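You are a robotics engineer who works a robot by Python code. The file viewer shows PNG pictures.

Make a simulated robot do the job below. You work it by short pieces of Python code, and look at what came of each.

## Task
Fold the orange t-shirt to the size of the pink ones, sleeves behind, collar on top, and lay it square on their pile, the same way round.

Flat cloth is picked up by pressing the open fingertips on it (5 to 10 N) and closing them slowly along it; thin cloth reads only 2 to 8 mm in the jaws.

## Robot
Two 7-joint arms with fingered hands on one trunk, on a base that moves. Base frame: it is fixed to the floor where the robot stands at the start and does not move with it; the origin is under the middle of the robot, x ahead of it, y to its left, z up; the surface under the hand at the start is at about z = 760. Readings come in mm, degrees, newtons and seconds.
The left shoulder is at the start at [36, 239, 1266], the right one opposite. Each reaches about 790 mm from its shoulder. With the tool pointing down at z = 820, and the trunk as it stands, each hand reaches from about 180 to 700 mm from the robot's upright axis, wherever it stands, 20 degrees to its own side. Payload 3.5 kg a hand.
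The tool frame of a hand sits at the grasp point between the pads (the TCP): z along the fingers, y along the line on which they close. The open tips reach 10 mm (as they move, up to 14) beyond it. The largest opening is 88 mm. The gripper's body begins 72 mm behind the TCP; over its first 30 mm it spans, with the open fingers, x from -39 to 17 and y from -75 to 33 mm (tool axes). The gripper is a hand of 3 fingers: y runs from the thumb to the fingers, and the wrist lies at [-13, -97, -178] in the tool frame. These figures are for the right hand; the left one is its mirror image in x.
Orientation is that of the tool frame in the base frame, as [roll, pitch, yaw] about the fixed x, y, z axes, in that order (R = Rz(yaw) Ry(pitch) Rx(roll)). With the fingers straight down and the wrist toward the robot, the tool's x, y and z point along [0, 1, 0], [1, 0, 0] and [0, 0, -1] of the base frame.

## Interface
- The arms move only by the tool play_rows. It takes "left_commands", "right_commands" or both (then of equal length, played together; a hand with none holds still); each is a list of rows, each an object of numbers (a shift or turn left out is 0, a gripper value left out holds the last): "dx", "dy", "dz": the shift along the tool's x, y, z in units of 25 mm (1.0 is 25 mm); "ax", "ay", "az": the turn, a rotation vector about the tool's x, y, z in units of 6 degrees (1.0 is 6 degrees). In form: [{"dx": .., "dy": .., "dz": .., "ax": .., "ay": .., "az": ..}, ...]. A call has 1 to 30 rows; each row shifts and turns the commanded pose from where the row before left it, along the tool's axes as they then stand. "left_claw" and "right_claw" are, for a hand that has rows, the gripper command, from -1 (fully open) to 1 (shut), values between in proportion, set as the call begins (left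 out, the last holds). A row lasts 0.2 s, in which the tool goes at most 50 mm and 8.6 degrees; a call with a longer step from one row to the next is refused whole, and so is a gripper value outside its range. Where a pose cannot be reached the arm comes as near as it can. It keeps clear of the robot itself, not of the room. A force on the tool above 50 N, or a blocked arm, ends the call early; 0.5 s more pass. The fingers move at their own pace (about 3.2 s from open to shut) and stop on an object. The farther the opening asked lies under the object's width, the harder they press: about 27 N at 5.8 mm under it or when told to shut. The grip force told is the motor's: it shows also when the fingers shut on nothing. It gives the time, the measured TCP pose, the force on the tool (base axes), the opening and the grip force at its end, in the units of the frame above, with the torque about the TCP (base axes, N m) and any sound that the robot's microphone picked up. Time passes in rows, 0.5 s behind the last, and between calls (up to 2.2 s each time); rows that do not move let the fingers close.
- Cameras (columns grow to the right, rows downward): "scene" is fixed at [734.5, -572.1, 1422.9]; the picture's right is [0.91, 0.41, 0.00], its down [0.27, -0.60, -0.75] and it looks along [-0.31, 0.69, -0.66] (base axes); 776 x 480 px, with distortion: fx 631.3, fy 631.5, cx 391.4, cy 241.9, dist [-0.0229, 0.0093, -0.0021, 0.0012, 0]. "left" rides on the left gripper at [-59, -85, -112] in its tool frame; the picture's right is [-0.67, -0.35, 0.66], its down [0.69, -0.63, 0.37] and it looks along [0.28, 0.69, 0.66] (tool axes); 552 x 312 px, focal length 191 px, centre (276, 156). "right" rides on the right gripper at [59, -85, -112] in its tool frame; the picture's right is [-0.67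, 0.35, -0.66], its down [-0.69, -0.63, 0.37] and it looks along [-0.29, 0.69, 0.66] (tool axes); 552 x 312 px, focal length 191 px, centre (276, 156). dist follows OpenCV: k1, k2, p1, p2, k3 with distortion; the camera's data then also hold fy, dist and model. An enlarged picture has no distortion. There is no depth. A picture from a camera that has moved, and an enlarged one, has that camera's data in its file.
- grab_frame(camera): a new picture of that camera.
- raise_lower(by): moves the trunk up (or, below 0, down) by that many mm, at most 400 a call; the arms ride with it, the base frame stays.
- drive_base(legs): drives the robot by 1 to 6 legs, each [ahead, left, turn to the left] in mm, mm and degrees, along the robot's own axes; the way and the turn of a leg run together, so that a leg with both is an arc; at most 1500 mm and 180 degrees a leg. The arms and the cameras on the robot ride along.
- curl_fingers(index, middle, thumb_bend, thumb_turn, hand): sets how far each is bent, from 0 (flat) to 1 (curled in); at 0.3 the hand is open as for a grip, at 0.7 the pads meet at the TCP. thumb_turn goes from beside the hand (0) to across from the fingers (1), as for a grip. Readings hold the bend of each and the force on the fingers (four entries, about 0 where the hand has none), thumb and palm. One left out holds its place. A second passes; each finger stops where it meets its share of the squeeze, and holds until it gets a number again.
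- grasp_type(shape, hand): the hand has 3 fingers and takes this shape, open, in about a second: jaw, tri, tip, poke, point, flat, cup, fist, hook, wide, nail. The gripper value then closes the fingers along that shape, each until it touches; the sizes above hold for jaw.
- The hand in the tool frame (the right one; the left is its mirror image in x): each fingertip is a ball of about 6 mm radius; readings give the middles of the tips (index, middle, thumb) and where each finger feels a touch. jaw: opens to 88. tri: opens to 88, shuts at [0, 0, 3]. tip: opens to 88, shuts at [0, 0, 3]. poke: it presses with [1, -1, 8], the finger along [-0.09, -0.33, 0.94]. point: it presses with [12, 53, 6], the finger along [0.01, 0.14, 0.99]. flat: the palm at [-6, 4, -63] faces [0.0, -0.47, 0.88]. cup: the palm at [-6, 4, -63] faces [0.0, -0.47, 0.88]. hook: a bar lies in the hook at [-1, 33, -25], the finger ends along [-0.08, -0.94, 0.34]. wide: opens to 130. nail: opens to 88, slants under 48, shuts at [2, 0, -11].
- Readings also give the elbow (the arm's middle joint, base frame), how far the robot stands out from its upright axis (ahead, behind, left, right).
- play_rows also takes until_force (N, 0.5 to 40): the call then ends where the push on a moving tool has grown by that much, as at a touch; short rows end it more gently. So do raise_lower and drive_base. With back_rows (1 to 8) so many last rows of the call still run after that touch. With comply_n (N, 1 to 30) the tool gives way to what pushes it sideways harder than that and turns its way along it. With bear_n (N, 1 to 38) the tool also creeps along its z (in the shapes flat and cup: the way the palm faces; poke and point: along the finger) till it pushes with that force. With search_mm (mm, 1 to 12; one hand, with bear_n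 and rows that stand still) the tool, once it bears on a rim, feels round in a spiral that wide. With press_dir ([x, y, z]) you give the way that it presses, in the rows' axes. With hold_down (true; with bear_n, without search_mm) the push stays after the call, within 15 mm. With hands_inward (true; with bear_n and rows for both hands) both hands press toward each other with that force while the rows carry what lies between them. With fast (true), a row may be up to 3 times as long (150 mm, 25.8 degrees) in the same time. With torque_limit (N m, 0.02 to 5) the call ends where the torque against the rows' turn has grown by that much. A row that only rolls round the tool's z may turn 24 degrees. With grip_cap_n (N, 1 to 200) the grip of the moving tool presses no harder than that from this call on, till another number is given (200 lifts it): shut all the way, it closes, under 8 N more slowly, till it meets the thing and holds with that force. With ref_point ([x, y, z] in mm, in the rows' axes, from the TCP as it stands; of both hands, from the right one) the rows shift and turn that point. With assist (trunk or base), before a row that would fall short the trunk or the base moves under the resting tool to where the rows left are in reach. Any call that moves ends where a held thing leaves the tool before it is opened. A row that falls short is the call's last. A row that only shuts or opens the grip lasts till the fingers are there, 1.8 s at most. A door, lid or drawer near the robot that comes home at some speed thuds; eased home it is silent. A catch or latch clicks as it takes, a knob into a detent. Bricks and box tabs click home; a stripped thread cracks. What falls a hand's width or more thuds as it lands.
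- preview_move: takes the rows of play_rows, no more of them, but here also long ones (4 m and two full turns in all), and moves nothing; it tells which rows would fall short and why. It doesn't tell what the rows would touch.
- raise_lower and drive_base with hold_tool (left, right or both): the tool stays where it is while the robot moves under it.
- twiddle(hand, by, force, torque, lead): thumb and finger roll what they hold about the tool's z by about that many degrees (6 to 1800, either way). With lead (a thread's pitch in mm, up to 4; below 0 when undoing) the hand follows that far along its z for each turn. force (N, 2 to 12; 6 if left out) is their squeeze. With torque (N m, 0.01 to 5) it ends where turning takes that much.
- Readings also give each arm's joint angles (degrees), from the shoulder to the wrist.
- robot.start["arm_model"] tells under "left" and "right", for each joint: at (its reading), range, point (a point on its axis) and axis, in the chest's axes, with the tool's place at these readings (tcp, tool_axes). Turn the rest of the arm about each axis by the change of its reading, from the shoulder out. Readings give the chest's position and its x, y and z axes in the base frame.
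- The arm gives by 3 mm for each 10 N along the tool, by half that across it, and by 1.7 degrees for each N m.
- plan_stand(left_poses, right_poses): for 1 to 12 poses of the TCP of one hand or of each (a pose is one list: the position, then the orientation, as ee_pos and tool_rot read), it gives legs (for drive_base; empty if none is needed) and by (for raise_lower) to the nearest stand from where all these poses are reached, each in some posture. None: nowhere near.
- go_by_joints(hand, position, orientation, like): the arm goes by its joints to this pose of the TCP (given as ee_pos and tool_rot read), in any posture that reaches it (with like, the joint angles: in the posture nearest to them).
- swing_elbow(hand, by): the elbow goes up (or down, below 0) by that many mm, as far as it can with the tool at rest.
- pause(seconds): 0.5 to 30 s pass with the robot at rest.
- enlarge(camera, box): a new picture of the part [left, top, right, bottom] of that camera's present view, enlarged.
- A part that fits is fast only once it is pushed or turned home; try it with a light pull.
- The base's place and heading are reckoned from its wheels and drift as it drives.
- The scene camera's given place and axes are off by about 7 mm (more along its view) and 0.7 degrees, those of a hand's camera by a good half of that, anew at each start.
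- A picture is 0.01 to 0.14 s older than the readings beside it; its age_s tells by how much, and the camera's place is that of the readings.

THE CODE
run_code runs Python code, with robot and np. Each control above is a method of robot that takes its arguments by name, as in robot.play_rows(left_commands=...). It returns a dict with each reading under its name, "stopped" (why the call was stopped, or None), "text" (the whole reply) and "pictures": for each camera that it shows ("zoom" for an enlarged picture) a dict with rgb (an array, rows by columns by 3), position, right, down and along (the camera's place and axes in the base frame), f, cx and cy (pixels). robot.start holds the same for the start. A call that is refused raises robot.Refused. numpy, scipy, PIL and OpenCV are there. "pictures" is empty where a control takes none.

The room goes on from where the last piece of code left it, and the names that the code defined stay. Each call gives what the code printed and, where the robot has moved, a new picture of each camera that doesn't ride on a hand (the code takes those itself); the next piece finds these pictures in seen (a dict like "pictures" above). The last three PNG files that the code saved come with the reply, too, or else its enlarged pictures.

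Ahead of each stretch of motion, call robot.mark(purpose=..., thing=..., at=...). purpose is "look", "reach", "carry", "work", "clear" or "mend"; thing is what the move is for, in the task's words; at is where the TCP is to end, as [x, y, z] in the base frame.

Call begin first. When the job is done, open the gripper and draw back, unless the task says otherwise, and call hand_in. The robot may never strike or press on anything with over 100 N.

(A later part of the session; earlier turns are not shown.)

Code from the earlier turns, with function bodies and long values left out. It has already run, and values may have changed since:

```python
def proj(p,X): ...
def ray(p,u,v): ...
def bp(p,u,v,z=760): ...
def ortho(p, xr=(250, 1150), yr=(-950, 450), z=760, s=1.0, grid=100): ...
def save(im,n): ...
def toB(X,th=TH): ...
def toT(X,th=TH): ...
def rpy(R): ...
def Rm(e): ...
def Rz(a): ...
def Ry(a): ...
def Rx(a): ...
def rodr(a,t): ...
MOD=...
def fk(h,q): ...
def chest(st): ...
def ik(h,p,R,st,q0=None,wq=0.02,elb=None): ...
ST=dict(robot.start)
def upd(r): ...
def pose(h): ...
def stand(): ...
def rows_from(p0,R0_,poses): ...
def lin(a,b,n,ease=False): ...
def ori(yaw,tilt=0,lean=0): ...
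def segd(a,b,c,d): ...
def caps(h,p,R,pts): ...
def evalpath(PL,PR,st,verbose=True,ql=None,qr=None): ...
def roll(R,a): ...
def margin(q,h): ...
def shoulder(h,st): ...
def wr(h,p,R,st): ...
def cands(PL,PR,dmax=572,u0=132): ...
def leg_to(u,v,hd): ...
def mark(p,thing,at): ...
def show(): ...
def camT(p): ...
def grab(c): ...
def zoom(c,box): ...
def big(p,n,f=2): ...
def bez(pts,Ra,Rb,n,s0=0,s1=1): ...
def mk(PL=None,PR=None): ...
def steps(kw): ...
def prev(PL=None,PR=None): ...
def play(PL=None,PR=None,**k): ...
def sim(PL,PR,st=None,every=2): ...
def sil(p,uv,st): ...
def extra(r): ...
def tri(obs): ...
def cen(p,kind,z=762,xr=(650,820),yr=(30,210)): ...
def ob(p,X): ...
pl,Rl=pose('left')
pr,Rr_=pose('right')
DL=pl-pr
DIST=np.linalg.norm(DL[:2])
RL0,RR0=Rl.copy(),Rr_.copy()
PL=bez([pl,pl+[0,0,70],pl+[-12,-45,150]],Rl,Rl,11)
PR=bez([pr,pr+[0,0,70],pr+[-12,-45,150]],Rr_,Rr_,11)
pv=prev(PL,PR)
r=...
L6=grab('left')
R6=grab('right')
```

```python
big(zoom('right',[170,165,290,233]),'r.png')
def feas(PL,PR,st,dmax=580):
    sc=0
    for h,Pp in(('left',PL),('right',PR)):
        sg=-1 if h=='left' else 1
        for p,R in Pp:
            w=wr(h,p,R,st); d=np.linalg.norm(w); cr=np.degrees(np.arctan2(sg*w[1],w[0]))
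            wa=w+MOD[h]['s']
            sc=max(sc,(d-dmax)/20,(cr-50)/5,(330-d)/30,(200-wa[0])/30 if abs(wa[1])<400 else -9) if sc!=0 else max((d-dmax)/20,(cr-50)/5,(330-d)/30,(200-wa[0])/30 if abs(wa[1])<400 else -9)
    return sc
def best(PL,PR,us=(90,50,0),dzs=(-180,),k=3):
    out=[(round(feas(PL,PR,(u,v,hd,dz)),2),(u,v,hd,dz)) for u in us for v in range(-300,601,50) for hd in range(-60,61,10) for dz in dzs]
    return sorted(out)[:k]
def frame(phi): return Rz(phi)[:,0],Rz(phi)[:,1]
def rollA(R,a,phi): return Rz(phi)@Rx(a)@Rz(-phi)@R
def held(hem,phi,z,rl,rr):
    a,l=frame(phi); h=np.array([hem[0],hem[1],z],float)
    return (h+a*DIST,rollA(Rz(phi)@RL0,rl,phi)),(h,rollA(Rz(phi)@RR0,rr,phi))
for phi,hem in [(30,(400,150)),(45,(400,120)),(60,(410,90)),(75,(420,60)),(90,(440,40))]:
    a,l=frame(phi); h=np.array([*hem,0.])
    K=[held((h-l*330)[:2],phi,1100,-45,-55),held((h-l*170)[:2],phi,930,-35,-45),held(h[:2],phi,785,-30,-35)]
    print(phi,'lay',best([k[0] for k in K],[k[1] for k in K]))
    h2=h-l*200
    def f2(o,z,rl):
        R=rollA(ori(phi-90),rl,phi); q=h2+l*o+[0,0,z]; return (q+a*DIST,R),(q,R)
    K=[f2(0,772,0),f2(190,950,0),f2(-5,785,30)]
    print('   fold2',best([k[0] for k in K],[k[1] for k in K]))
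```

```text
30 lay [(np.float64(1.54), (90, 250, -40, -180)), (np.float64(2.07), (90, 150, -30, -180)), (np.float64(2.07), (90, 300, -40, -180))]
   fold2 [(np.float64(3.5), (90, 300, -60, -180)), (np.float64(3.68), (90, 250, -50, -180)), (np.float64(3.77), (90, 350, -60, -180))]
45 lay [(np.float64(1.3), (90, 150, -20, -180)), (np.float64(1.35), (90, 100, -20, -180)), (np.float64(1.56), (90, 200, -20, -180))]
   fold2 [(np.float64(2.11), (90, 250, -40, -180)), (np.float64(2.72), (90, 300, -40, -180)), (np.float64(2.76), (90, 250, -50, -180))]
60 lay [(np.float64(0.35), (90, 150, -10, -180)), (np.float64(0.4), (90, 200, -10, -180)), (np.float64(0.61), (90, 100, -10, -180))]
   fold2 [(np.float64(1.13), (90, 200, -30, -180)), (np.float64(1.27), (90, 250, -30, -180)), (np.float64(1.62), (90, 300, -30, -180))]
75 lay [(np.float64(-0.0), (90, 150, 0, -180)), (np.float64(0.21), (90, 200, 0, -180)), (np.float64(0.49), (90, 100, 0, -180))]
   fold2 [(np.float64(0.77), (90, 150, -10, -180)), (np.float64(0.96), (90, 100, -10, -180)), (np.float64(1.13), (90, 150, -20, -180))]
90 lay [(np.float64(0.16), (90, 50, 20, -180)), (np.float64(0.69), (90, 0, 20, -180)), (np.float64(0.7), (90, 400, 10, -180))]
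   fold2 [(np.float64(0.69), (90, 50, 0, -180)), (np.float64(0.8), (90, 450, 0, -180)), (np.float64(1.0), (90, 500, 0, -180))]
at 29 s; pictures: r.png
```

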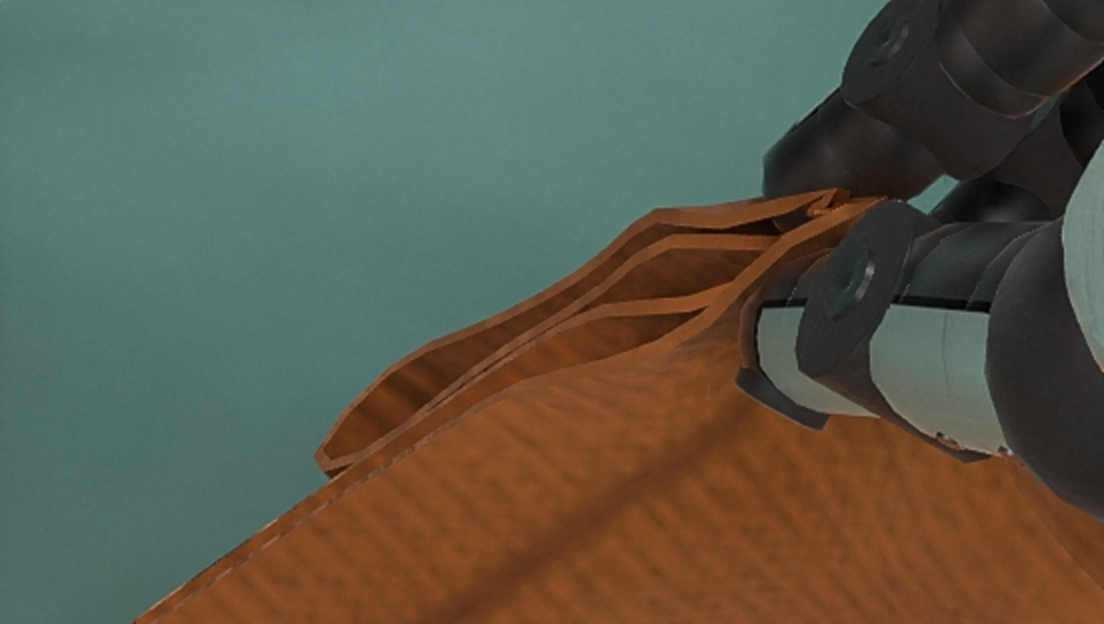

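```python
def remap(Pp,stA,stB):   # poses meant for stand A -> same arm poses at stand B
    Q=Rz(stB[2]-stA[2]); a=np.array([stA[0],stA[1],stA[3]]); b=np.array([stB[0],stB[1],stB[3]])
    return [(Q@(np.asarray(p,float)-a)+b,Q@R) for p,R in Pp]
cur=stand()
def pair_path(m_pts,ph0,ph1,r0,r1,n,lag=0.0):
    # midpoint by a Bezier curve, line angle and rolls blended
    mid=bez(m_pts,np.eye(3),np.eye(3),n); PL=[];PR=[]
    for i,(m,_) in enumerate(mid):
        t=np.clip(((i+1)/n-lag)/(1-lag),0,1); t=0.4*t+0.6*(3*t*t-2*t**3)
        ph=ph0+(ph1-ph0)*t; a,l=frame(ph); rl=r0[0]+(r1[0]-r0[0])*t; rr=r0[1]+(r1[1]-r0[1])*t
        PL.append((m+a*DIST/2,rollA(Rz(ph-PH0)@RL0,rl,ph))); PR.append((m-a*DIST/2,rollA(Rz(ph-PH0)@RR0,rr,ph)))
    return PL,PR
PH0=np.degrees(np.arctan2(DL[1],DL[0])); print(PH0)
pl,_=pose('left');pr,_=pose('right'); m0=(pl+pr)/2
for stF in [(90,200,12,cur[3]),(90,230,10,cur[3]),(90,150,15,cur[3])]:
    hang=np.array([815,258,1135.]); fin=np.array([450,258,786.])
    hc=remap([(hang,np.eye(3))],stF,cur)[0][0]; phc=90+cur[2]-stF[2]
    A=pair_path([m0,m0+[-10,-60,190],hc+[0,90,10],hc],PH0,phc,(0,0),(-50,-62),20,0.1)
    B=pair_path([hang,fin],90,90,(-50,-62),(-25,-40),10)
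    B2=[remap(b,stF,cur) for b in B]
    print(stF,hc,phc); prev(A[0]+B2[0],A[1]+B2[1])
    if stF[1]==200: print(sim(A[0]+B2[0],A[1]+B2[1]))
```

```text
1.0448210244710348
(90, 200, 12, -180.39999999999986) [ 498.5 -348.  1135. ] 29.499999999999993
{'left_commands': (np.float64(65.0), np.float64(4.1)), 'right_commands': (np.float64(65.0), np.float64(4.9))}
right hand would fall short: row 9, 10, 11, 12, 29, 30 (row 9: joint 5 at its end (1 is at the shoulder); short by 8.0 mm and 1.0 degrees; another posture of the arm reaches the last pose; with assist the robot looks for a place from which the rows are in reach)
L [  68   54    5   25   91 -107  -36] 0.0 elb [ 591  335 1077] | R [ 96   6 -68  74 143 -85 -34] 0.0 elb [ 201  -86 1104] gap 115
L [  68   53    6   33   94 -110  -26] 0.0 elb [ 591  334 1077] | R [101  11 -66  74 149 -93 -32] 0.0 elb [ 190  -99 1138] gap 137
L [  68   52    6   43   95 -109  -15] 0.0 elb [ 590  326 1072] | R [ 105   19  -67   74  157 -104  -33] 0.0 elb [ 168 -118 1174] gap 189
L [  69   48    5   52   91 -103   -6] 0.0 elb [ 585  307 1065] | R [ 106   27  -63   73  162 -121  -32] 0.0 elb [ 138 -142 1191] gap 262
L [ 70  42   2  59  82 -93   2] 0.0 elb [ 574  277 1058] | R [ 105   35  -61   72  162 -135  -36] 2.5 elb [ 101 -168 1199] gap 313
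L [ 72  35  -1  62  69 -81   8] 0.0 elb [ 558  242 1053] | R [ 105   41  -61   65  161 -146  -47] 0.0 elb [  76 -181 1205] gap 312
L [ 74  28  -5  62  54 -69  14] 0.0 elb [ 538  210 1049] | R [ 100   42  -51   58  146 -151  -62] 0.0 elb [  65 -193 1188] gap 310
L [ 76  23  -8  60  40 -58  20] 0.0 elb [ 518  185 1046] | R [  97   42  -43   50  123 -143  -85] 0.0 elb [  63 -198 1174] gap 309
L [ 76  19  -9  58  28 -51  25] 0.0 elb [ 503  171 1041] | R [  96   42  -41   45  108 -129 -105] 0.0 elb [  60 -200 1171] gap 309
L [ 76  17 -10  56  19 -46  29] 0.0 elb [ 494  164 1035] | R [  95   42  -41   42  100 -120 -115] 0.0 elb [  59 -201 1168] gap 308
L [ 62  16  -8  78  22 -60  32] 0.0 elb [495 194 968] | R [  85   53  -45   70  113 -124  -97] 0.0 elb [  -2 -226 1133] gap 308
L [ 45  16  -8 101  25 -74  36] 0.0 elb [475 250 888] | R [  74   63  -48   97  119 -119  -83] 0.0 elb [ -68 -233 1104] gap 307
L [ 25  16 -10 119  26 -80  37] 0.0 elb [434 329 824] | R [  62   69  -50  119  116 -112  -72] 0.0 elb [-114 -228 1073] gap 307
L [  7  19 -14 129  23 -76  37] 0.0 elb [386 415 796] | R [  51   69  -54  132  106 -107  -65] 0.0 elb [-139 -218 1034] gap 306
L [ -4  21 -16 132  18 -70  35] 0.0 elb [353 472 795] | R [  43   67  -57  137   98 -105  -60] 0.0 elb [-150 -207 1002] gap 306
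[  2.5 114.9  25.3]
(90, 230, 10, -180.39999999999986) [ 493.7 -349.  1135. ] 31.499999999999993
{'left_commands': (np.float64(65.0), np.float64(4.2)), 'right_commands': (np.float64(65.0), np.float64(5.0))}
left hand would fall short: row 29, 30 (row 29: the arm would meet the robot's body; short by 5.0 mm and 0.0 degrees; the last pose is in reach with the trunk moved by 50.0 mm; with assist the robot looks for a place from which the rows are in reach)
right hand would fall short: row 9, 10, 11, 12, 29, 30 (row 9: joint 5 at its end (1 is at the shoulder); short by 17.0 mm and 1.0 degrees; another posture of the arm reaches the last pose; with assist the robot looks for a place from which the rows are in reach)
(90, 150, 15, -180.39999999999986) [ 511.2 -346.1 1135. ] 26.499999999999993
{'left_commands': (np.float64(65.0), np.float64(4.0)), 'right_commands': (np.float64(65.0), np.float64(4.8))}
right hand would fall short: row 10, 11, 12, 29, 30 (row 10: joint 5 at its end (1 is at the shoulder); short by 52.0 mm and 4.0 degrees; the last pose is in reach with the trunk moved by 50.0 mm; with assist the robot looks for a place from which the rows are in reach)
at 29 s; pictures: scene
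```

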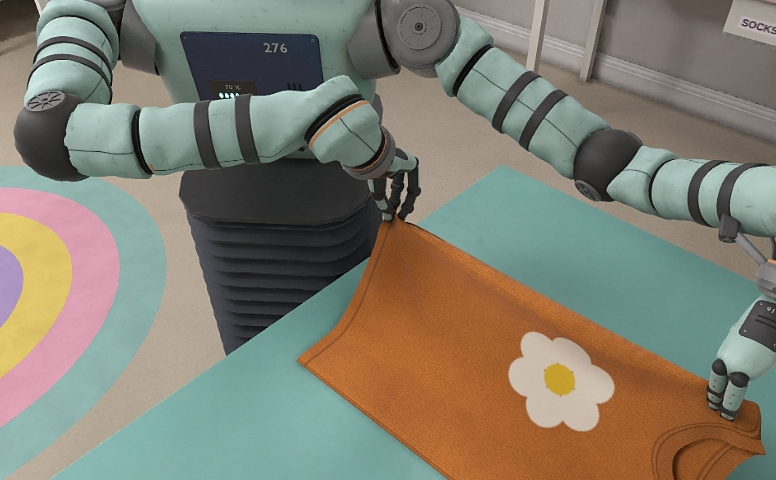

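```python
for up,stF2,fu in [(150,(90,200,12),455),(180,(90,200,12),455),(150,(80,230,8),455),(120,(90,200,12),465)]:
    cur2=(cur[0],cur[1],cur[2],cur[3]+up); stF=(*stF2,cur2[3])
    hang=np.array([fu+362,258,1135.]); fin=np.array([fu,258,786.])
    hc=remap([(hang,np.eye(3))],stF,cur2)[0][0]; phc=90+cur[2]-stF[2]; m1=m0+[0,0,up]
    A=pair_path([m1,m1+[-10,-60,1135-m1[2]],hc+[60,170,0],hc],PH0,phc,(0,0),(-50,-62),20,0.0)
    B=pair_path([hang,fin],90,90,(-50,-62),(-28,-40),10)
    PLx=remap(A[0],cur2,cur)+remap(B[0],stF,cur); PRx=remap(A[1],cur2,cur)+remap(B[1],stF,cur)
    print(stF,hc,phc); prev(PLx,PRx)
    if up==150 and stF[1]==200: print(sim(PLx,PRx))
```

```text
(90, 200, 12, -30.399999999999864) [ 499.5 -349.7 1135. ] 29.499999999999993
{'left_commands': (np.float64(64.8), np.float64(3.7)), 'right_commands': (np.float64(64.8), np.float64(4.4))}
every row is in reach
L [  61   54    9   33   93 -105  -34] 0.0 elb [ 590  352 1045] | R [ 96   5 -70  73 141 -86 -35] 0.0 elb [ 204  -81 1101] gap 126
L [  56   53   11   42   95 -103  -28] 0.0 elb [ 588  359 1027] | R [ 98   9 -70  74 144 -91 -35] 0.0 elb [ 196  -93 1120] gap 153
L [ 53  50  12  52  94 -98 -21] 0.0 elb [ 582  359 1005] | R [100  15 -72  76 145 -98 -37] 0.0 elb [ 180 -113 1139] gap 199
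L [ 50  45  12  62  89 -90 -15] 0.0 elb [573 347 982] | R [ 101   23  -73   79  145 -105  -42] 0.0 elb [ 152 -141 1153] gap 261
L [ 50  39  10  69  78 -80  -9] 0.0 elb [559 321 960] | R [  99   32  -73   81  142 -110  -49] 0.0 elb [ 116 -171 1158] gap 312
L [ 51  31   7  73  64 -69  -4] 0.0 elb [539 286 944] | R [  96   40  -72   81  134 -113  -60] 0.0 elb [  78 -196 1152] gap 311
L [ 53  22   5  71  48 -57   0] 0.0 elb [513 247 935] | R [  91   45  -69   77  124 -112  -75] 0.0 elb [  45 -212 1139] gap 310
L [ 56  14   3  67  32 -46   3] 0.0 elb [486 211 934] | R [  87   49  -65   72  114 -107  -91] 0.0 elb [  23 -221 1126] gap 309
L [ 59   7   5  61  17 -36   6] 0.0 elb [461 182 939] | R [  84   50  -63   66  106  -99 -105] 0.0 elb [  13 -224 1116] gap 308
L [ 61   3   7  56   5 -29   9] 0.0 elb [442 163 946] | R [  83   51  -61   61  101  -94 -115] 0.0 elb [   9 -225 1111] gap 308
L [ 48   0   5  73   8 -37   9] 0.0 elb [419 199 886] | R [  77   57  -63   78  101  -93 -104] 0.0 elb [ -33 -232 1094] gap 308
L [ 29  -1   1  91  11 -43   7] 0.0 elb [376 262 823] | R [ 68  63 -67  98  98 -89 -92] 0.0 elb [ -77 -232 1068] gap 308
L [ 10   0  -4 102  12 -42   6] 0.0 elb [324 343 785] | R [ 57  64 -71 112  88 -85 -82] 0.0 elb [-106 -224 1031] gap 308
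L [ -5   3  -8 105  11 -34   3] 0.0 elb [283 414 778] | R [ 47  61 -75 117  77 -82 -75] 0.0 elb [-121 -209  985] gap 308
L [-13   5 -10 104  10 -27   1] 0.0 elb [261 452 783] | R [ 40  58 -78 117  69 -80 -72] 0.0 elb [-128 -193  952] gap 308
[  0.  126.3  32.8]
(90, 200, 12, -0.3999999999998636) [ 499.5 -349.7 1135. ] 29.499999999999993
{'left_commands': (np.float64(64.8), np.float64(3.7)), 'right_commands': (np.float64(64.8), np.float64(4.4))}
every row is in reach
(80, 230, 8, -30.399999999999864) [ 521.2 -344.6 1135. ] 33.49999999999999
{'left_commands': (np.float64(64.8), np.float64(3.9)), 'right_commands': (np.float64(64.8), np.float64(4.5))}
every row is in reach
(90, 200, 12, -60.399999999999864) [ 504.4 -358.4 1135. ] 29.499999999999993
{'left_commands': (np.float64(64.8), np.float64(3.7)), 'right_commands': (np.float64(64.8), np.float64(4.4))}
every row is in reach
at 29 s; pictures: scene
```

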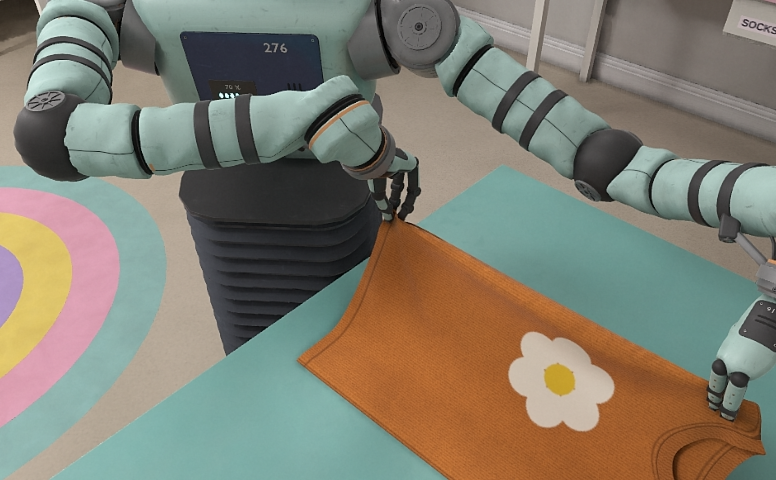

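```python
up=150; cur2=(cur[0],cur[1],cur[2],cur[3]+up); stF=(88,205,11,cur2[3]); fu=455
hang=np.array([fu+362,258,1135.]); fin=np.array([fu,258,786.]); m1=m0+[0,0,up]
def arc(sa,sb,n):
    d=Rz(-sa[2])[:2,:2]@np.array([sb[0]-sa[0],sb[1]-sa[1]]); T=np.radians(sb[2]-sa[2])
    Vf=lambda t: np.array([[np.sin(t),-(1-np.cos(t))],[1-np.cos(t),np.sin(t)]])/t
    w=np.linalg.solve(Vf(T),d); out=[]
    for i in range(1,n+1):
        s=i/n; q=Rz(sa[2])[:2,:2]@(Vf(T*s)@w*s); out.append((sa[0]+q[0],sa[1]+q[1],sa[2]+np.degrees(T*s),sa[3]))
    return out
for midp,ph,rl in [((610,200),45,(-35,-35)),((630,180),42,(-40,-35)),((600,170),50,(-35,-40)),((640,150),38,(-45,-40))]:
    mid=np.array([*midp,1135.])
    A=pair_path([m1,m1+[0,0,1135-m1[2]],mid],PH0,ph,(0,0),rl,8)
    sts=arc(cur2,stF,8)
    C=pair_path([mid,hang],ph,90,rl,(-50,-62),7)
    B=pair_path([hang,fin],90,90,(-50,-62),(-28,-40),6)
    PP=[remap(A[k],cur2,cur)+[remap([A[k][-1]],s,cur)[0] for s in sts]+remap(C[k]+B[k],stF,cur) for k in(0,1)]
    print(midp,ph); prev(*PP)
    if ph==42: print(sim(*PP))
print(np.round(sts))
```

```text
(610, 200) 45
{'left_commands': (np.float64(106.2), np.float64(9.0)), 'right_commands': (np.float64(106.2), np.float64(9.7))}
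every row is in reach
(630, 180) 42
{'left_commands': (np.float64(106.2), np.float64(9.2)), 'right_commands': (np.float64(106.2), np.float64(10.2))}
every row is in reach
L [  49   56   17   48   98 -106  -25] 0.0 elb [ 585  395 1011] | R [ 99   4 -69  68 145 -94 -39] 0.0 elb [ 210  -70 1113] gap 149
L [ 29  54  33  74  97 -99 -12] 0.0 elb [555 454 952] | R [ 105    4  -70   63  150 -108  -46] 0.0 elb [ 211  -61 1144] gap 208
L [ 16  43  48  97  90 -92  -4] 0.0 elb [506 476 889] | R [ 107    6  -70   63  145 -114  -56] 0.0 elb [ 208  -64 1157] gap 253
L [ 11  34  55 110  83 -87  -2] 0.0 elb [466 472 849] | R [ 106    7  -69   66  139 -115  -63] 0.0 elb [ 203  -73 1156] gap 277
L [ 28  29  38 100  77 -84  -8] 0.0 elb [500 378 866] | R [ 102   25  -72   83  139 -111  -51] 0.0 elb [ 145 -145 1164] gap 308
L [ 44  21  26  85  73 -79 -16] 0.0 elb [503 284 895] | R [  99   42  -74   99  140 -108  -40] 0.0 elb [  67 -196 1173] gap 319
L [ 58  11  19  65  71 -72 -29] 0.0 elb [482 201 941] | R [  97   61  -75  114  140 -104  -31] 0.0 elb [ -26 -220 1183] gap 308
L [ 77   3  19  30  75 -62 -51] 0.0 elb [ 448  130 1029] | R [  96   80  -75  128  141 -101  -23] 0.0 elb [-128 -210 1192] gap 298
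L [ 71   3  18  41  66 -55 -44] 0.0 elb [450 142 996] | R [  93   76  -75  117  136 -107  -39] 0.0 elb [-108 -218 1180] gap 317
L [ 65   0  21  52  45 -43 -33] 0.0 elb [439 151 963] | R [  88   67  -71   95  121 -107  -70] 0.0 elb [ -66 -228 1152] gap 313
L [ 64  -6  30  57  18 -33 -24] 0.0 elb [410 141 952] | R [  85   55  -67   69  106  -95 -105] 0.0 elb [  -8 -228 1126] gap 309
L [ 55 -14  31  71  12 -36 -22] 0.0 elb [368 152 911] | R [  81   55  -67   73  103  -90 -108] 0.0 elb [ -18 -231 1106] gap 308
L [ 22 -21  19  98  21 -46 -26] 0.0 elb [278 243 819] | R [ 66  64 -73 104  94 -84 -89] 0.0 elb [ -86 -231 1061] gap 308
L [ -8 -16   7 106  30 -37 -34] 0.0 elb [209 361 790] | R [ 48  61 -79 116  76 -79 -75] 0.0 elb [-115 -211  987] gap 308
[  0.  149.2  30.1]
(600, 170) 50
{'left_commands': (np.float64(106.2), np.float64(9.6)), 'right_commands': (np.float64(106.2), np.float64(10.1))}
every row is in reach
(640, 150) 38
{'left_commands': (np.float64(106.2), np.float64(9.7)), 'right_commands': (np.float64(106.2), np.float64(10.4))}
every row is in reach
[[ 88. 249. -41. -30.]
 [ 85. 243. -34. -30.]
 [ 84. 237. -26. -30.]
 [ 83. 230. -19. -30.]
 [ 83. 224. -11. -30.]
 [ 84. 217.  -4. -30.]
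 [ 86. 211.   4. -30.]
 [ 88. 205.  11. -30.]]
at 29 s; pictures: scene
```

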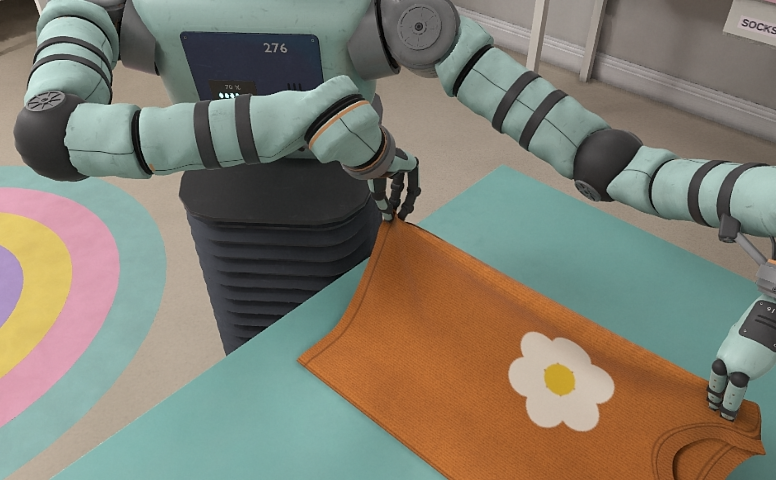

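```python
mark('carry','orange t-shirt',(768,348,1135))
r=extra(upd(robot.raise_lower(by=150))); show()
if not r['stopped']:
    m1=(pose('left')[0]+pose('right')[0])/2; mid=np.array([615,195,1137.])
    D0=DIST; DIST=D0-5
    A=pair_path([m1,m1+[0,0,1137-m1[2]],mid],PH0,45,(0,0),(-38,-36),14,0.1); DIST=D0
    pv=prev(*A)
    if 'every row' in pv['text']:
        r=play(*A); show()
L7=grab('left');R7=grab('right'); big(L7,'l.png'); big(R7,'r.png')
```

```text
stops so far: 1
t 31.3 stopped None stand [ 91.  254.5 -48.5 -24.4]
left [ 875.   179.9 1065.3] z [   8.    0. -100.] y [   2. -100.   -0.] F [-1.5, 0.8, -2.2] w 0.0 g 26.6 q [  57.   55.    5.   37.   98. -106.  -32.] elb [ 597.4  359.9 1189. ]
right [ 443.4  171.6 1067.9] z [   3.    0. -100.] y [ -2. 100.   0.] F [-1.9, -2.5, 0.6] w 0.0 g 26.8 q [ 87.   2. -61.  76. 131. -90. -27.] elb [ 209.5  -80.  1204. ]
{'left_commands': (np.float64(21.7), np.float64(6.0)), 'right_commands': (np.float64(16.0), np.float64(5.8))}
every row is in reach
left joints allow a turn about the tool's z of: [250.0, -220.0]
right joints allow a turn about the tool's z of: [180.0, -50.0]
stops so far: 1
t 34.7 stopped None stand [ 91.  254.5 -48.5 -24.1]
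left [ 763.7  347.5 1138.7] z [ 50. -37. -78.] y [ 56. -56.  62.] F [0.2, 1.3, -0.8] w 0.0 g 27.1 q [ -4.  39.  55. 119.  84. -77.   7.] elb [ 436.4  546.  1018. ]
right [ 462.7   44.7 1137.7] z [ 45. -39. -81.] y [-57.  57. -59.] F [-1.1, 1.7, 0.4] w 0.0 g 27.7 q [ 100.    7.  -61.   75.  135. -124.  -54.] elb [ 208.9  -87.6 1283. ]
at 35 s; pictures: scene, l.png, r.png
```

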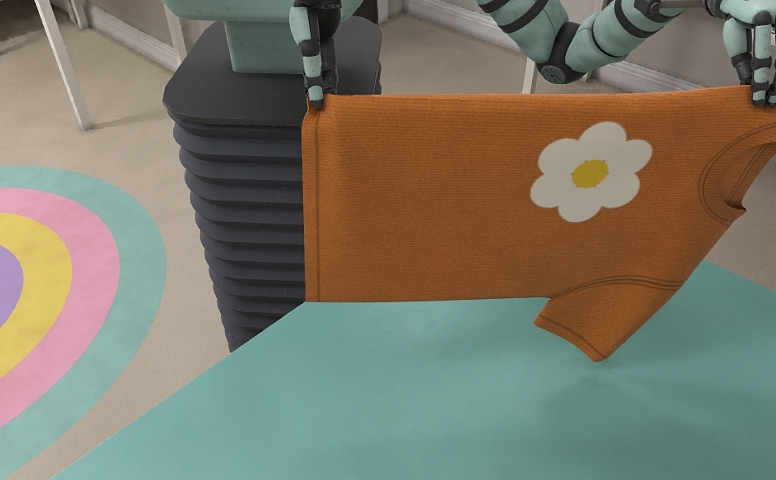

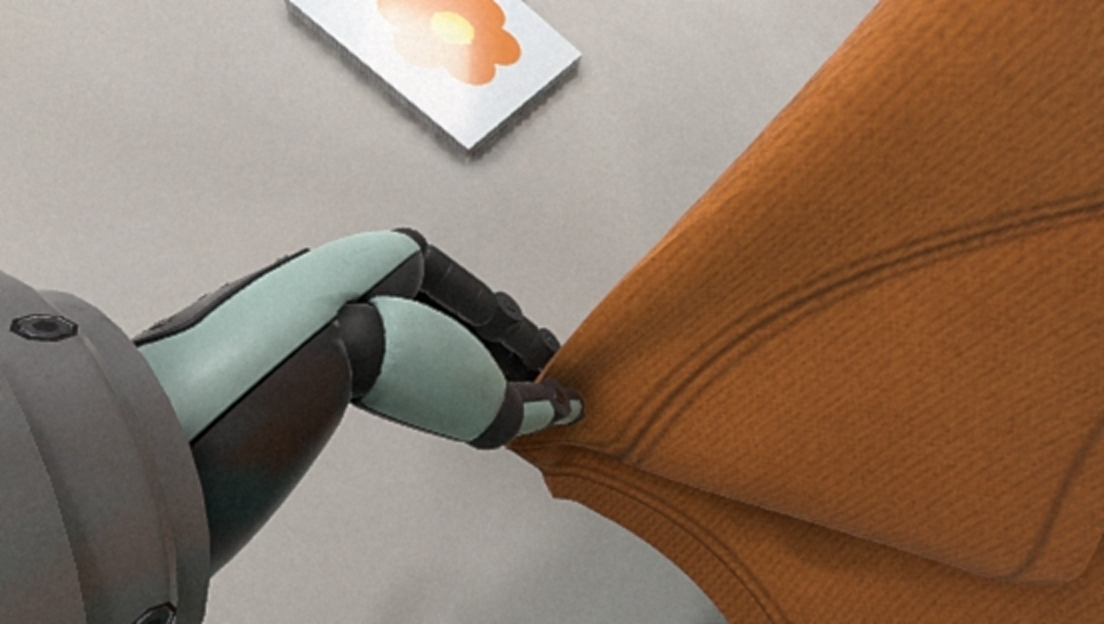

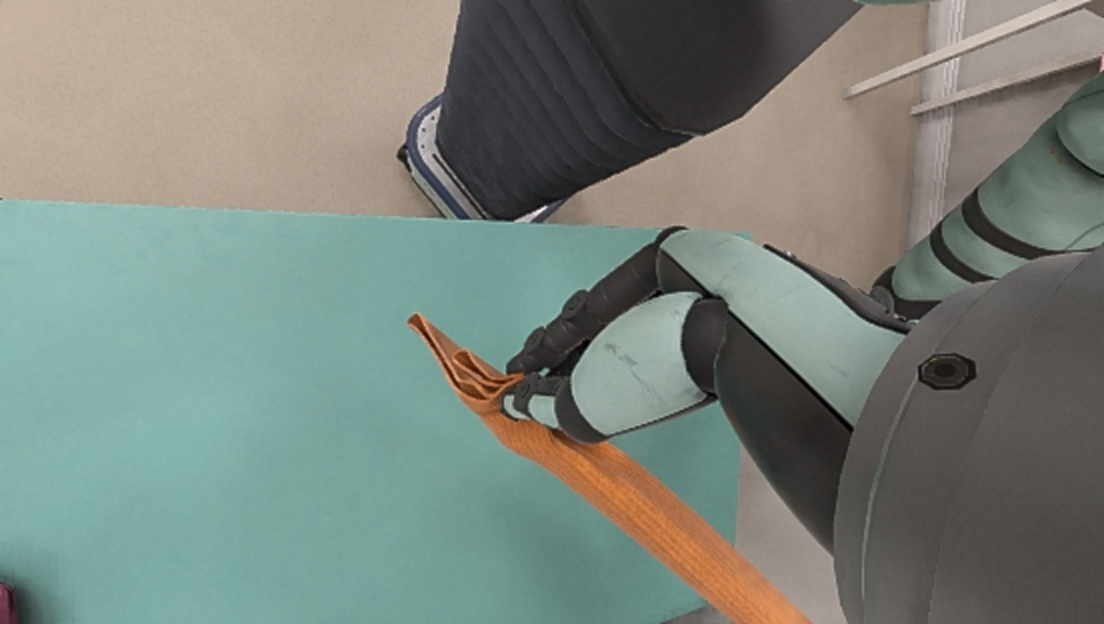

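```python
mark('carry','orange t-shirt',(817,474,1135))
r=extra(upd(robot.drive_base(legs=[leg_to(86,205,11)],hold_tool='both'))); show()
print(np.linalg.norm(pose('left')[0]-pose('right')[0]))
pl,Rl=pose('left'); pr,Rr_=pose('right'); m1=(pl+pr)/2; d=pl-pr; ph=np.degrees(np.arctan2(d[1],d[0])); print(m1,ph)
hang=np.array([815,258,1135.]); fin=np.array([455,258,786.])
D0=DIST; DIST=D0-2
C=pair_path([m1,hang],ph,90,(-38,-36),(-50,-62),14)
B=pair_path([hang,fin],90,90,(-50,-62),(-28,-40),14); DIST=D0
prev(C[0]+B[0],C[1]+B[1]); print(sim(C[0]+B[0],C[1]+B[1],every=3))
```

```text
stops so far: 1
t 43.9 stopped None stand [ 88.1 205.9  11.1 -23.6]
left [ 764.2  349.1 1139.1] z [ 49. -37. -79.] y [ 56. -56.  61.] F [-1.4, -0.2, -1.3] w 0.0 g 26.8 q [ 64.  11.  -4.  58.  80. -62. -27.] elb [ 358.5  499.4 1123. ]
right [ 462.5   45.9 1138.4] z [ 45. -39. -80.] y [-57.  57. -59.] F [0.8, 1.1, 2.2] w 0.0 g 26.8 q [  88.   78.  -63.  133.  142. -109.  -15.] elb [ 395.5 -213.8 1324. ]
427.71610911912114
[ 613.4  197.5 1138.8] 45.13230490921946
{'left_commands': (np.float64(46.3), np.float64(4.3)), 'right_commands': (np.float64(46.3), np.float64(4.8))}
every row is in reach
L [ 64  11  -3  54  75 -54 -29] 0.0 elb [ 352  499 1128] | R [  84   74  -63  122  138 -114  -28] 0.0 elb [ 400 -207 1312] gap 315
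L [ 62  11  -1  57  61 -45 -22] 0.0 elb [ 345  501 1114] | R [  81   69  -61  108  129 -118  -47] 0.0 elb [ 417 -191 1291] gap 312
L [ 60   7   4  59  39 -37 -13] 0.0 elb [ 340  485 1100] | R [  77   61  -56   90  114 -115  -75] 0.0 elb [ 438 -162 1263] gap 309
L [ 60   0  13  58  16 -31  -5] 0.0 elb [ 340  455 1095] | R [  78   52  -53   70  101 -104 -103] 0.0 elb [ 456 -122 1249] gap 307
L [ 57  -4  17  62   6 -31  -3] 0.0 elb [ 331  438 1080] | R [  77   49  -53   65   96  -98 -112] 0.0 elb [ 459 -111 1240] gap 306
L [ 40  -8  13  82  11 -40  -4] 0.0 elb [ 271  424 1013] | R [  67   56  -55   86   97  -97 -100] 0.0 elb [ 437 -159 1212] gap 306
L [ 19 -10   6  97  15 -43  -7] 0.0 elb [178 412 958] | R [ 55  60 -59 104  92 -93 -88] 0.0 elb [ 407 -195 1176] gap 306
L [ -1  -7  -1 104  17 -37 -10] 0.0 elb [ 80 411 937] | R [ 43  59 -64 114  81 -89 -81] 0.0 elb [ 376 -210 1130] gap 306
L [-12  -3  -5 103  18 -28 -13] 0.0 elb [ 17 418 939] | R [ 34  56 -68 115  71 -86 -78] 0.0 elb [ 348 -212 1091] gap 306
[  0.  306.1  53.8]
at 44 s; pictures: scene
```

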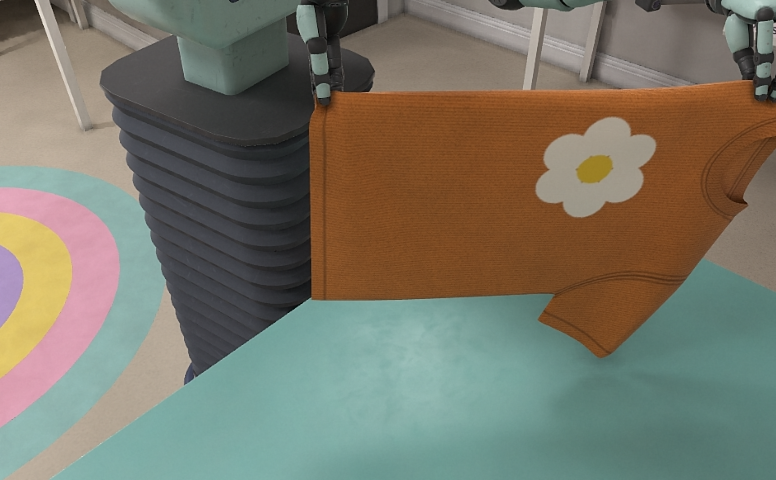

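```python
VM=245
hang=np.array([818,VM,1133.]); p1=np.array([553,VM,878.])
D0=DIST; DIST=D0-2
C=pair_path([m1,hang],ph,90,(-38,-36),(-50,-62),13)
B=pair_path([hang,p1],90,90,(-50,-62),(-36,-46),17); DIST=D0
pv=prev(C[0]+B[0],C[1]+B[1])
if 'every row' in pv['text']:
    mark('work','orange t-shirt',(448,VM+216,786))
    r=play(C[0]+B[0],C[1]+B[1]); show()
L8=grab('left');R8=grab('right'); big(L8,'l.png'); big(R8,'r.png')
```

```text
{'left_commands': (np.float64(28.1), np.float64(4.6)), 'right_commands': (np.float64(36.0), np.float64(5.2))}
every row is in reach
left joints allow a turn about the tool's z of: [300.0, -20.0]
right joints allow a turn about the tool's z of: [170.0, -200.0]
stops so far: 1
t 52.1 stopped None stand [ 88.1 205.9  11.1 -24. ]
left [553.2 461.7 877.2] z [ 59.   9. -80.] y [81.  0. 59.] F [-1.7, -0.3, -0.9] w 0.0 g 27.3 q [  3.  13. -19. 105.  -9. -36.  36.] elb [ 86.6 509.7 940. ]
right [552.2  31.4 878.5] z [ 72.   4. -69.] y [-69.  -0. -72.] F [0.9, -1.9, 1.9] w 0.0 g 27.0 q [ 39.  60. -56. 116.  82. -94. -82.] elb [ 367.4 -218.4 1121. ]
at 52 s; pictures: scene, l.png, r.png
```

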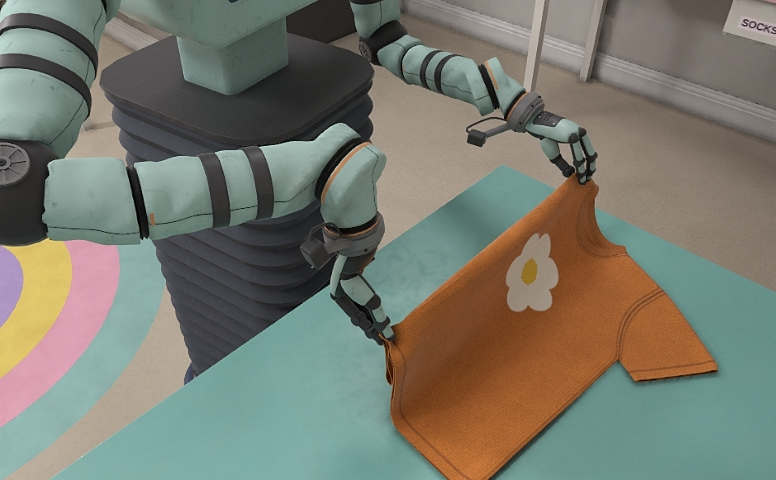

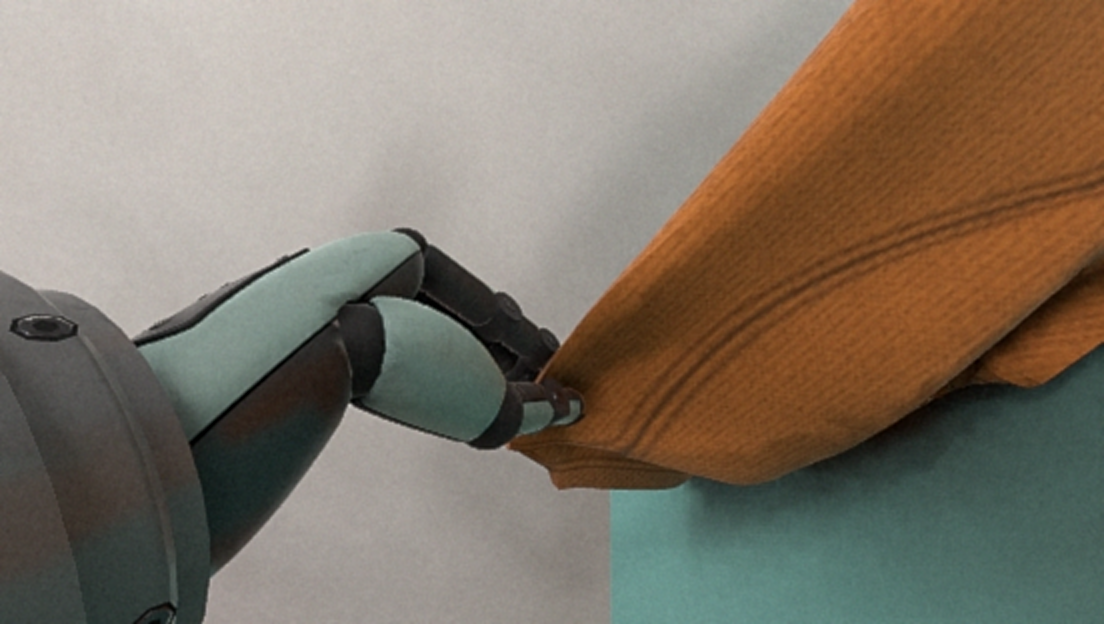

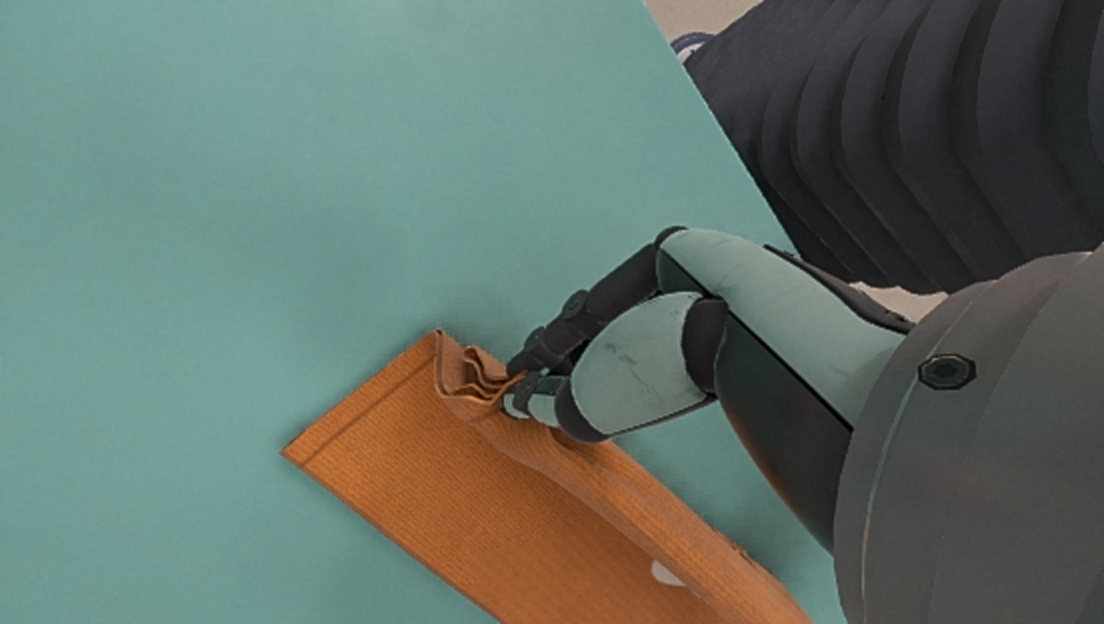

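```python
z1=zoom('left',[372,110,552,240]); big(z1,'l.png'); z2=zoom('right',[320,240,440,312]); big(z2,'r.png')
print([bp(L8,u/2,v/2,766) for u,v in [(1035,387),(1104,343),(935,400),(800,470),(745,485)]], bp(R8,735/2,550/2,766))
save(zoom('scene',[340,290,520,480])['rgb'],'z1.png')
```

```text
[array([548.5, 357. , 766. ]), array([548.8, 336.8, 766. ]), array([564.4, 377.1, 766. ]), array([572.7, 433.3, 766. ]), array([583.7, 460.1, 766. ])] [554.  340.8 766. ]
at 52 s; pictures: l.png, r.png, z1.png
```

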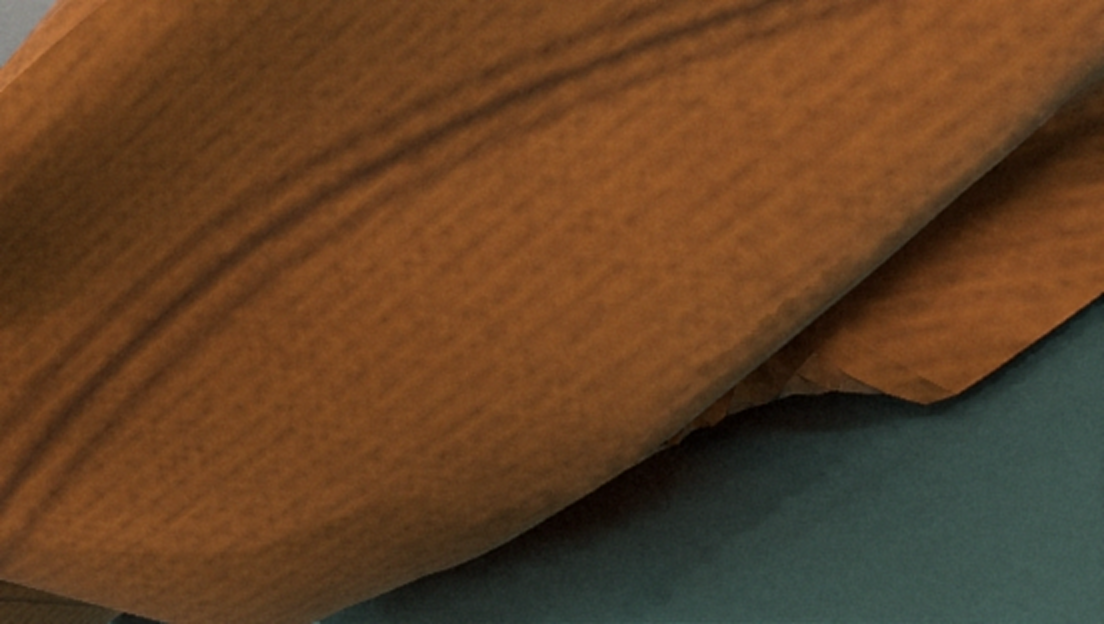

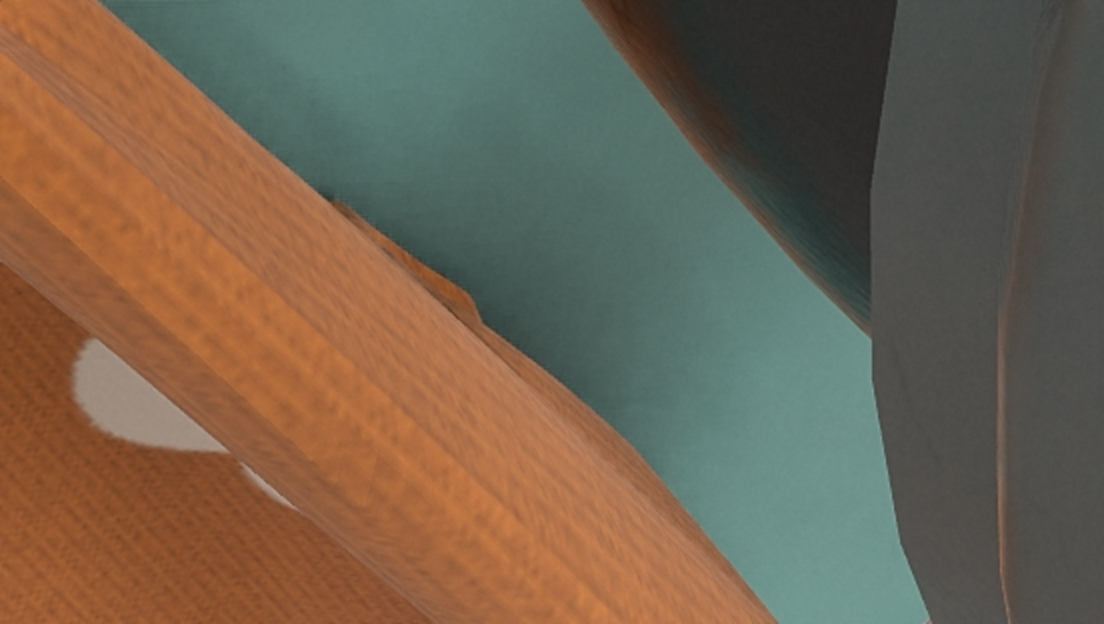

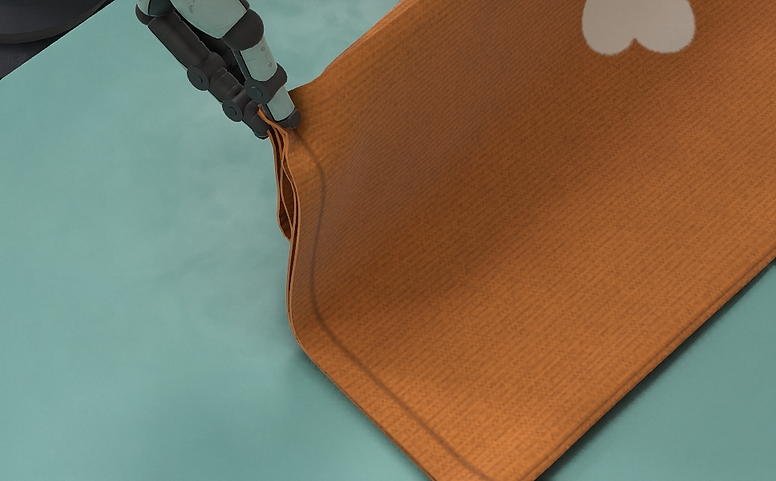

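```python
D0=DIST; DIST=D0-2
m1=(pose('left')[0]+pose('right')[0])/2
p2=np.array([497,VM,858.]); p3=np.array([425,VM,784.])
B=pair_path([m1,m1+[-35,0,0],p2],90,90,(-36,-46),(-34,-44),6)
B2=pair_path([p2,p3],90,90,(-34,-44),(-28,-40),8); DIST=D0
pv=prev(B[0]+B2[0],B[1]+B2[1])
r=play(*B); show()
L9=grab('left'); big(L9,'l.png'); big(zoom('left',[372,110,552,240]),'z1.png'); big(grab('right'),'r.png')
```

```text
{'left_commands': (np.float64(16.5), np.float64(1.0)), 'right_commands': (np.float64(16.5), np.float64(0.6))}
every row is in reach
left joints allow a turn about the tool's z of: [130.0, -20.0]
right joints allow a turn about the tool's z of: [170.0, -140.0]
stops so far: 1
t 54.1 stopped None stand [ 88.1 205.9  11.1 -23.4]
left [496.3 460.  858.6] z [ 55.   9. -83.] y [83.  0. 56.] F [-1.4, -0.2, -0.6] w 0.0 g 27.5 q [ -6.  15. -21. 112. -11. -36.  38.] elb [ 33.8 512.3 943. ]
right [496.4  30.5 857.8] z [ 69.   5. -72.] y [-72.   0. -69.] F [1.4, 0.6, 1.8] w 0.0 g 26.8 q [ 33.  62. -58. 123.  78. -93. -78.] elb [ 347.4 -230.7 1112. ]
at 55 s; pictures: scene, l.png, z1.png, r.png
```

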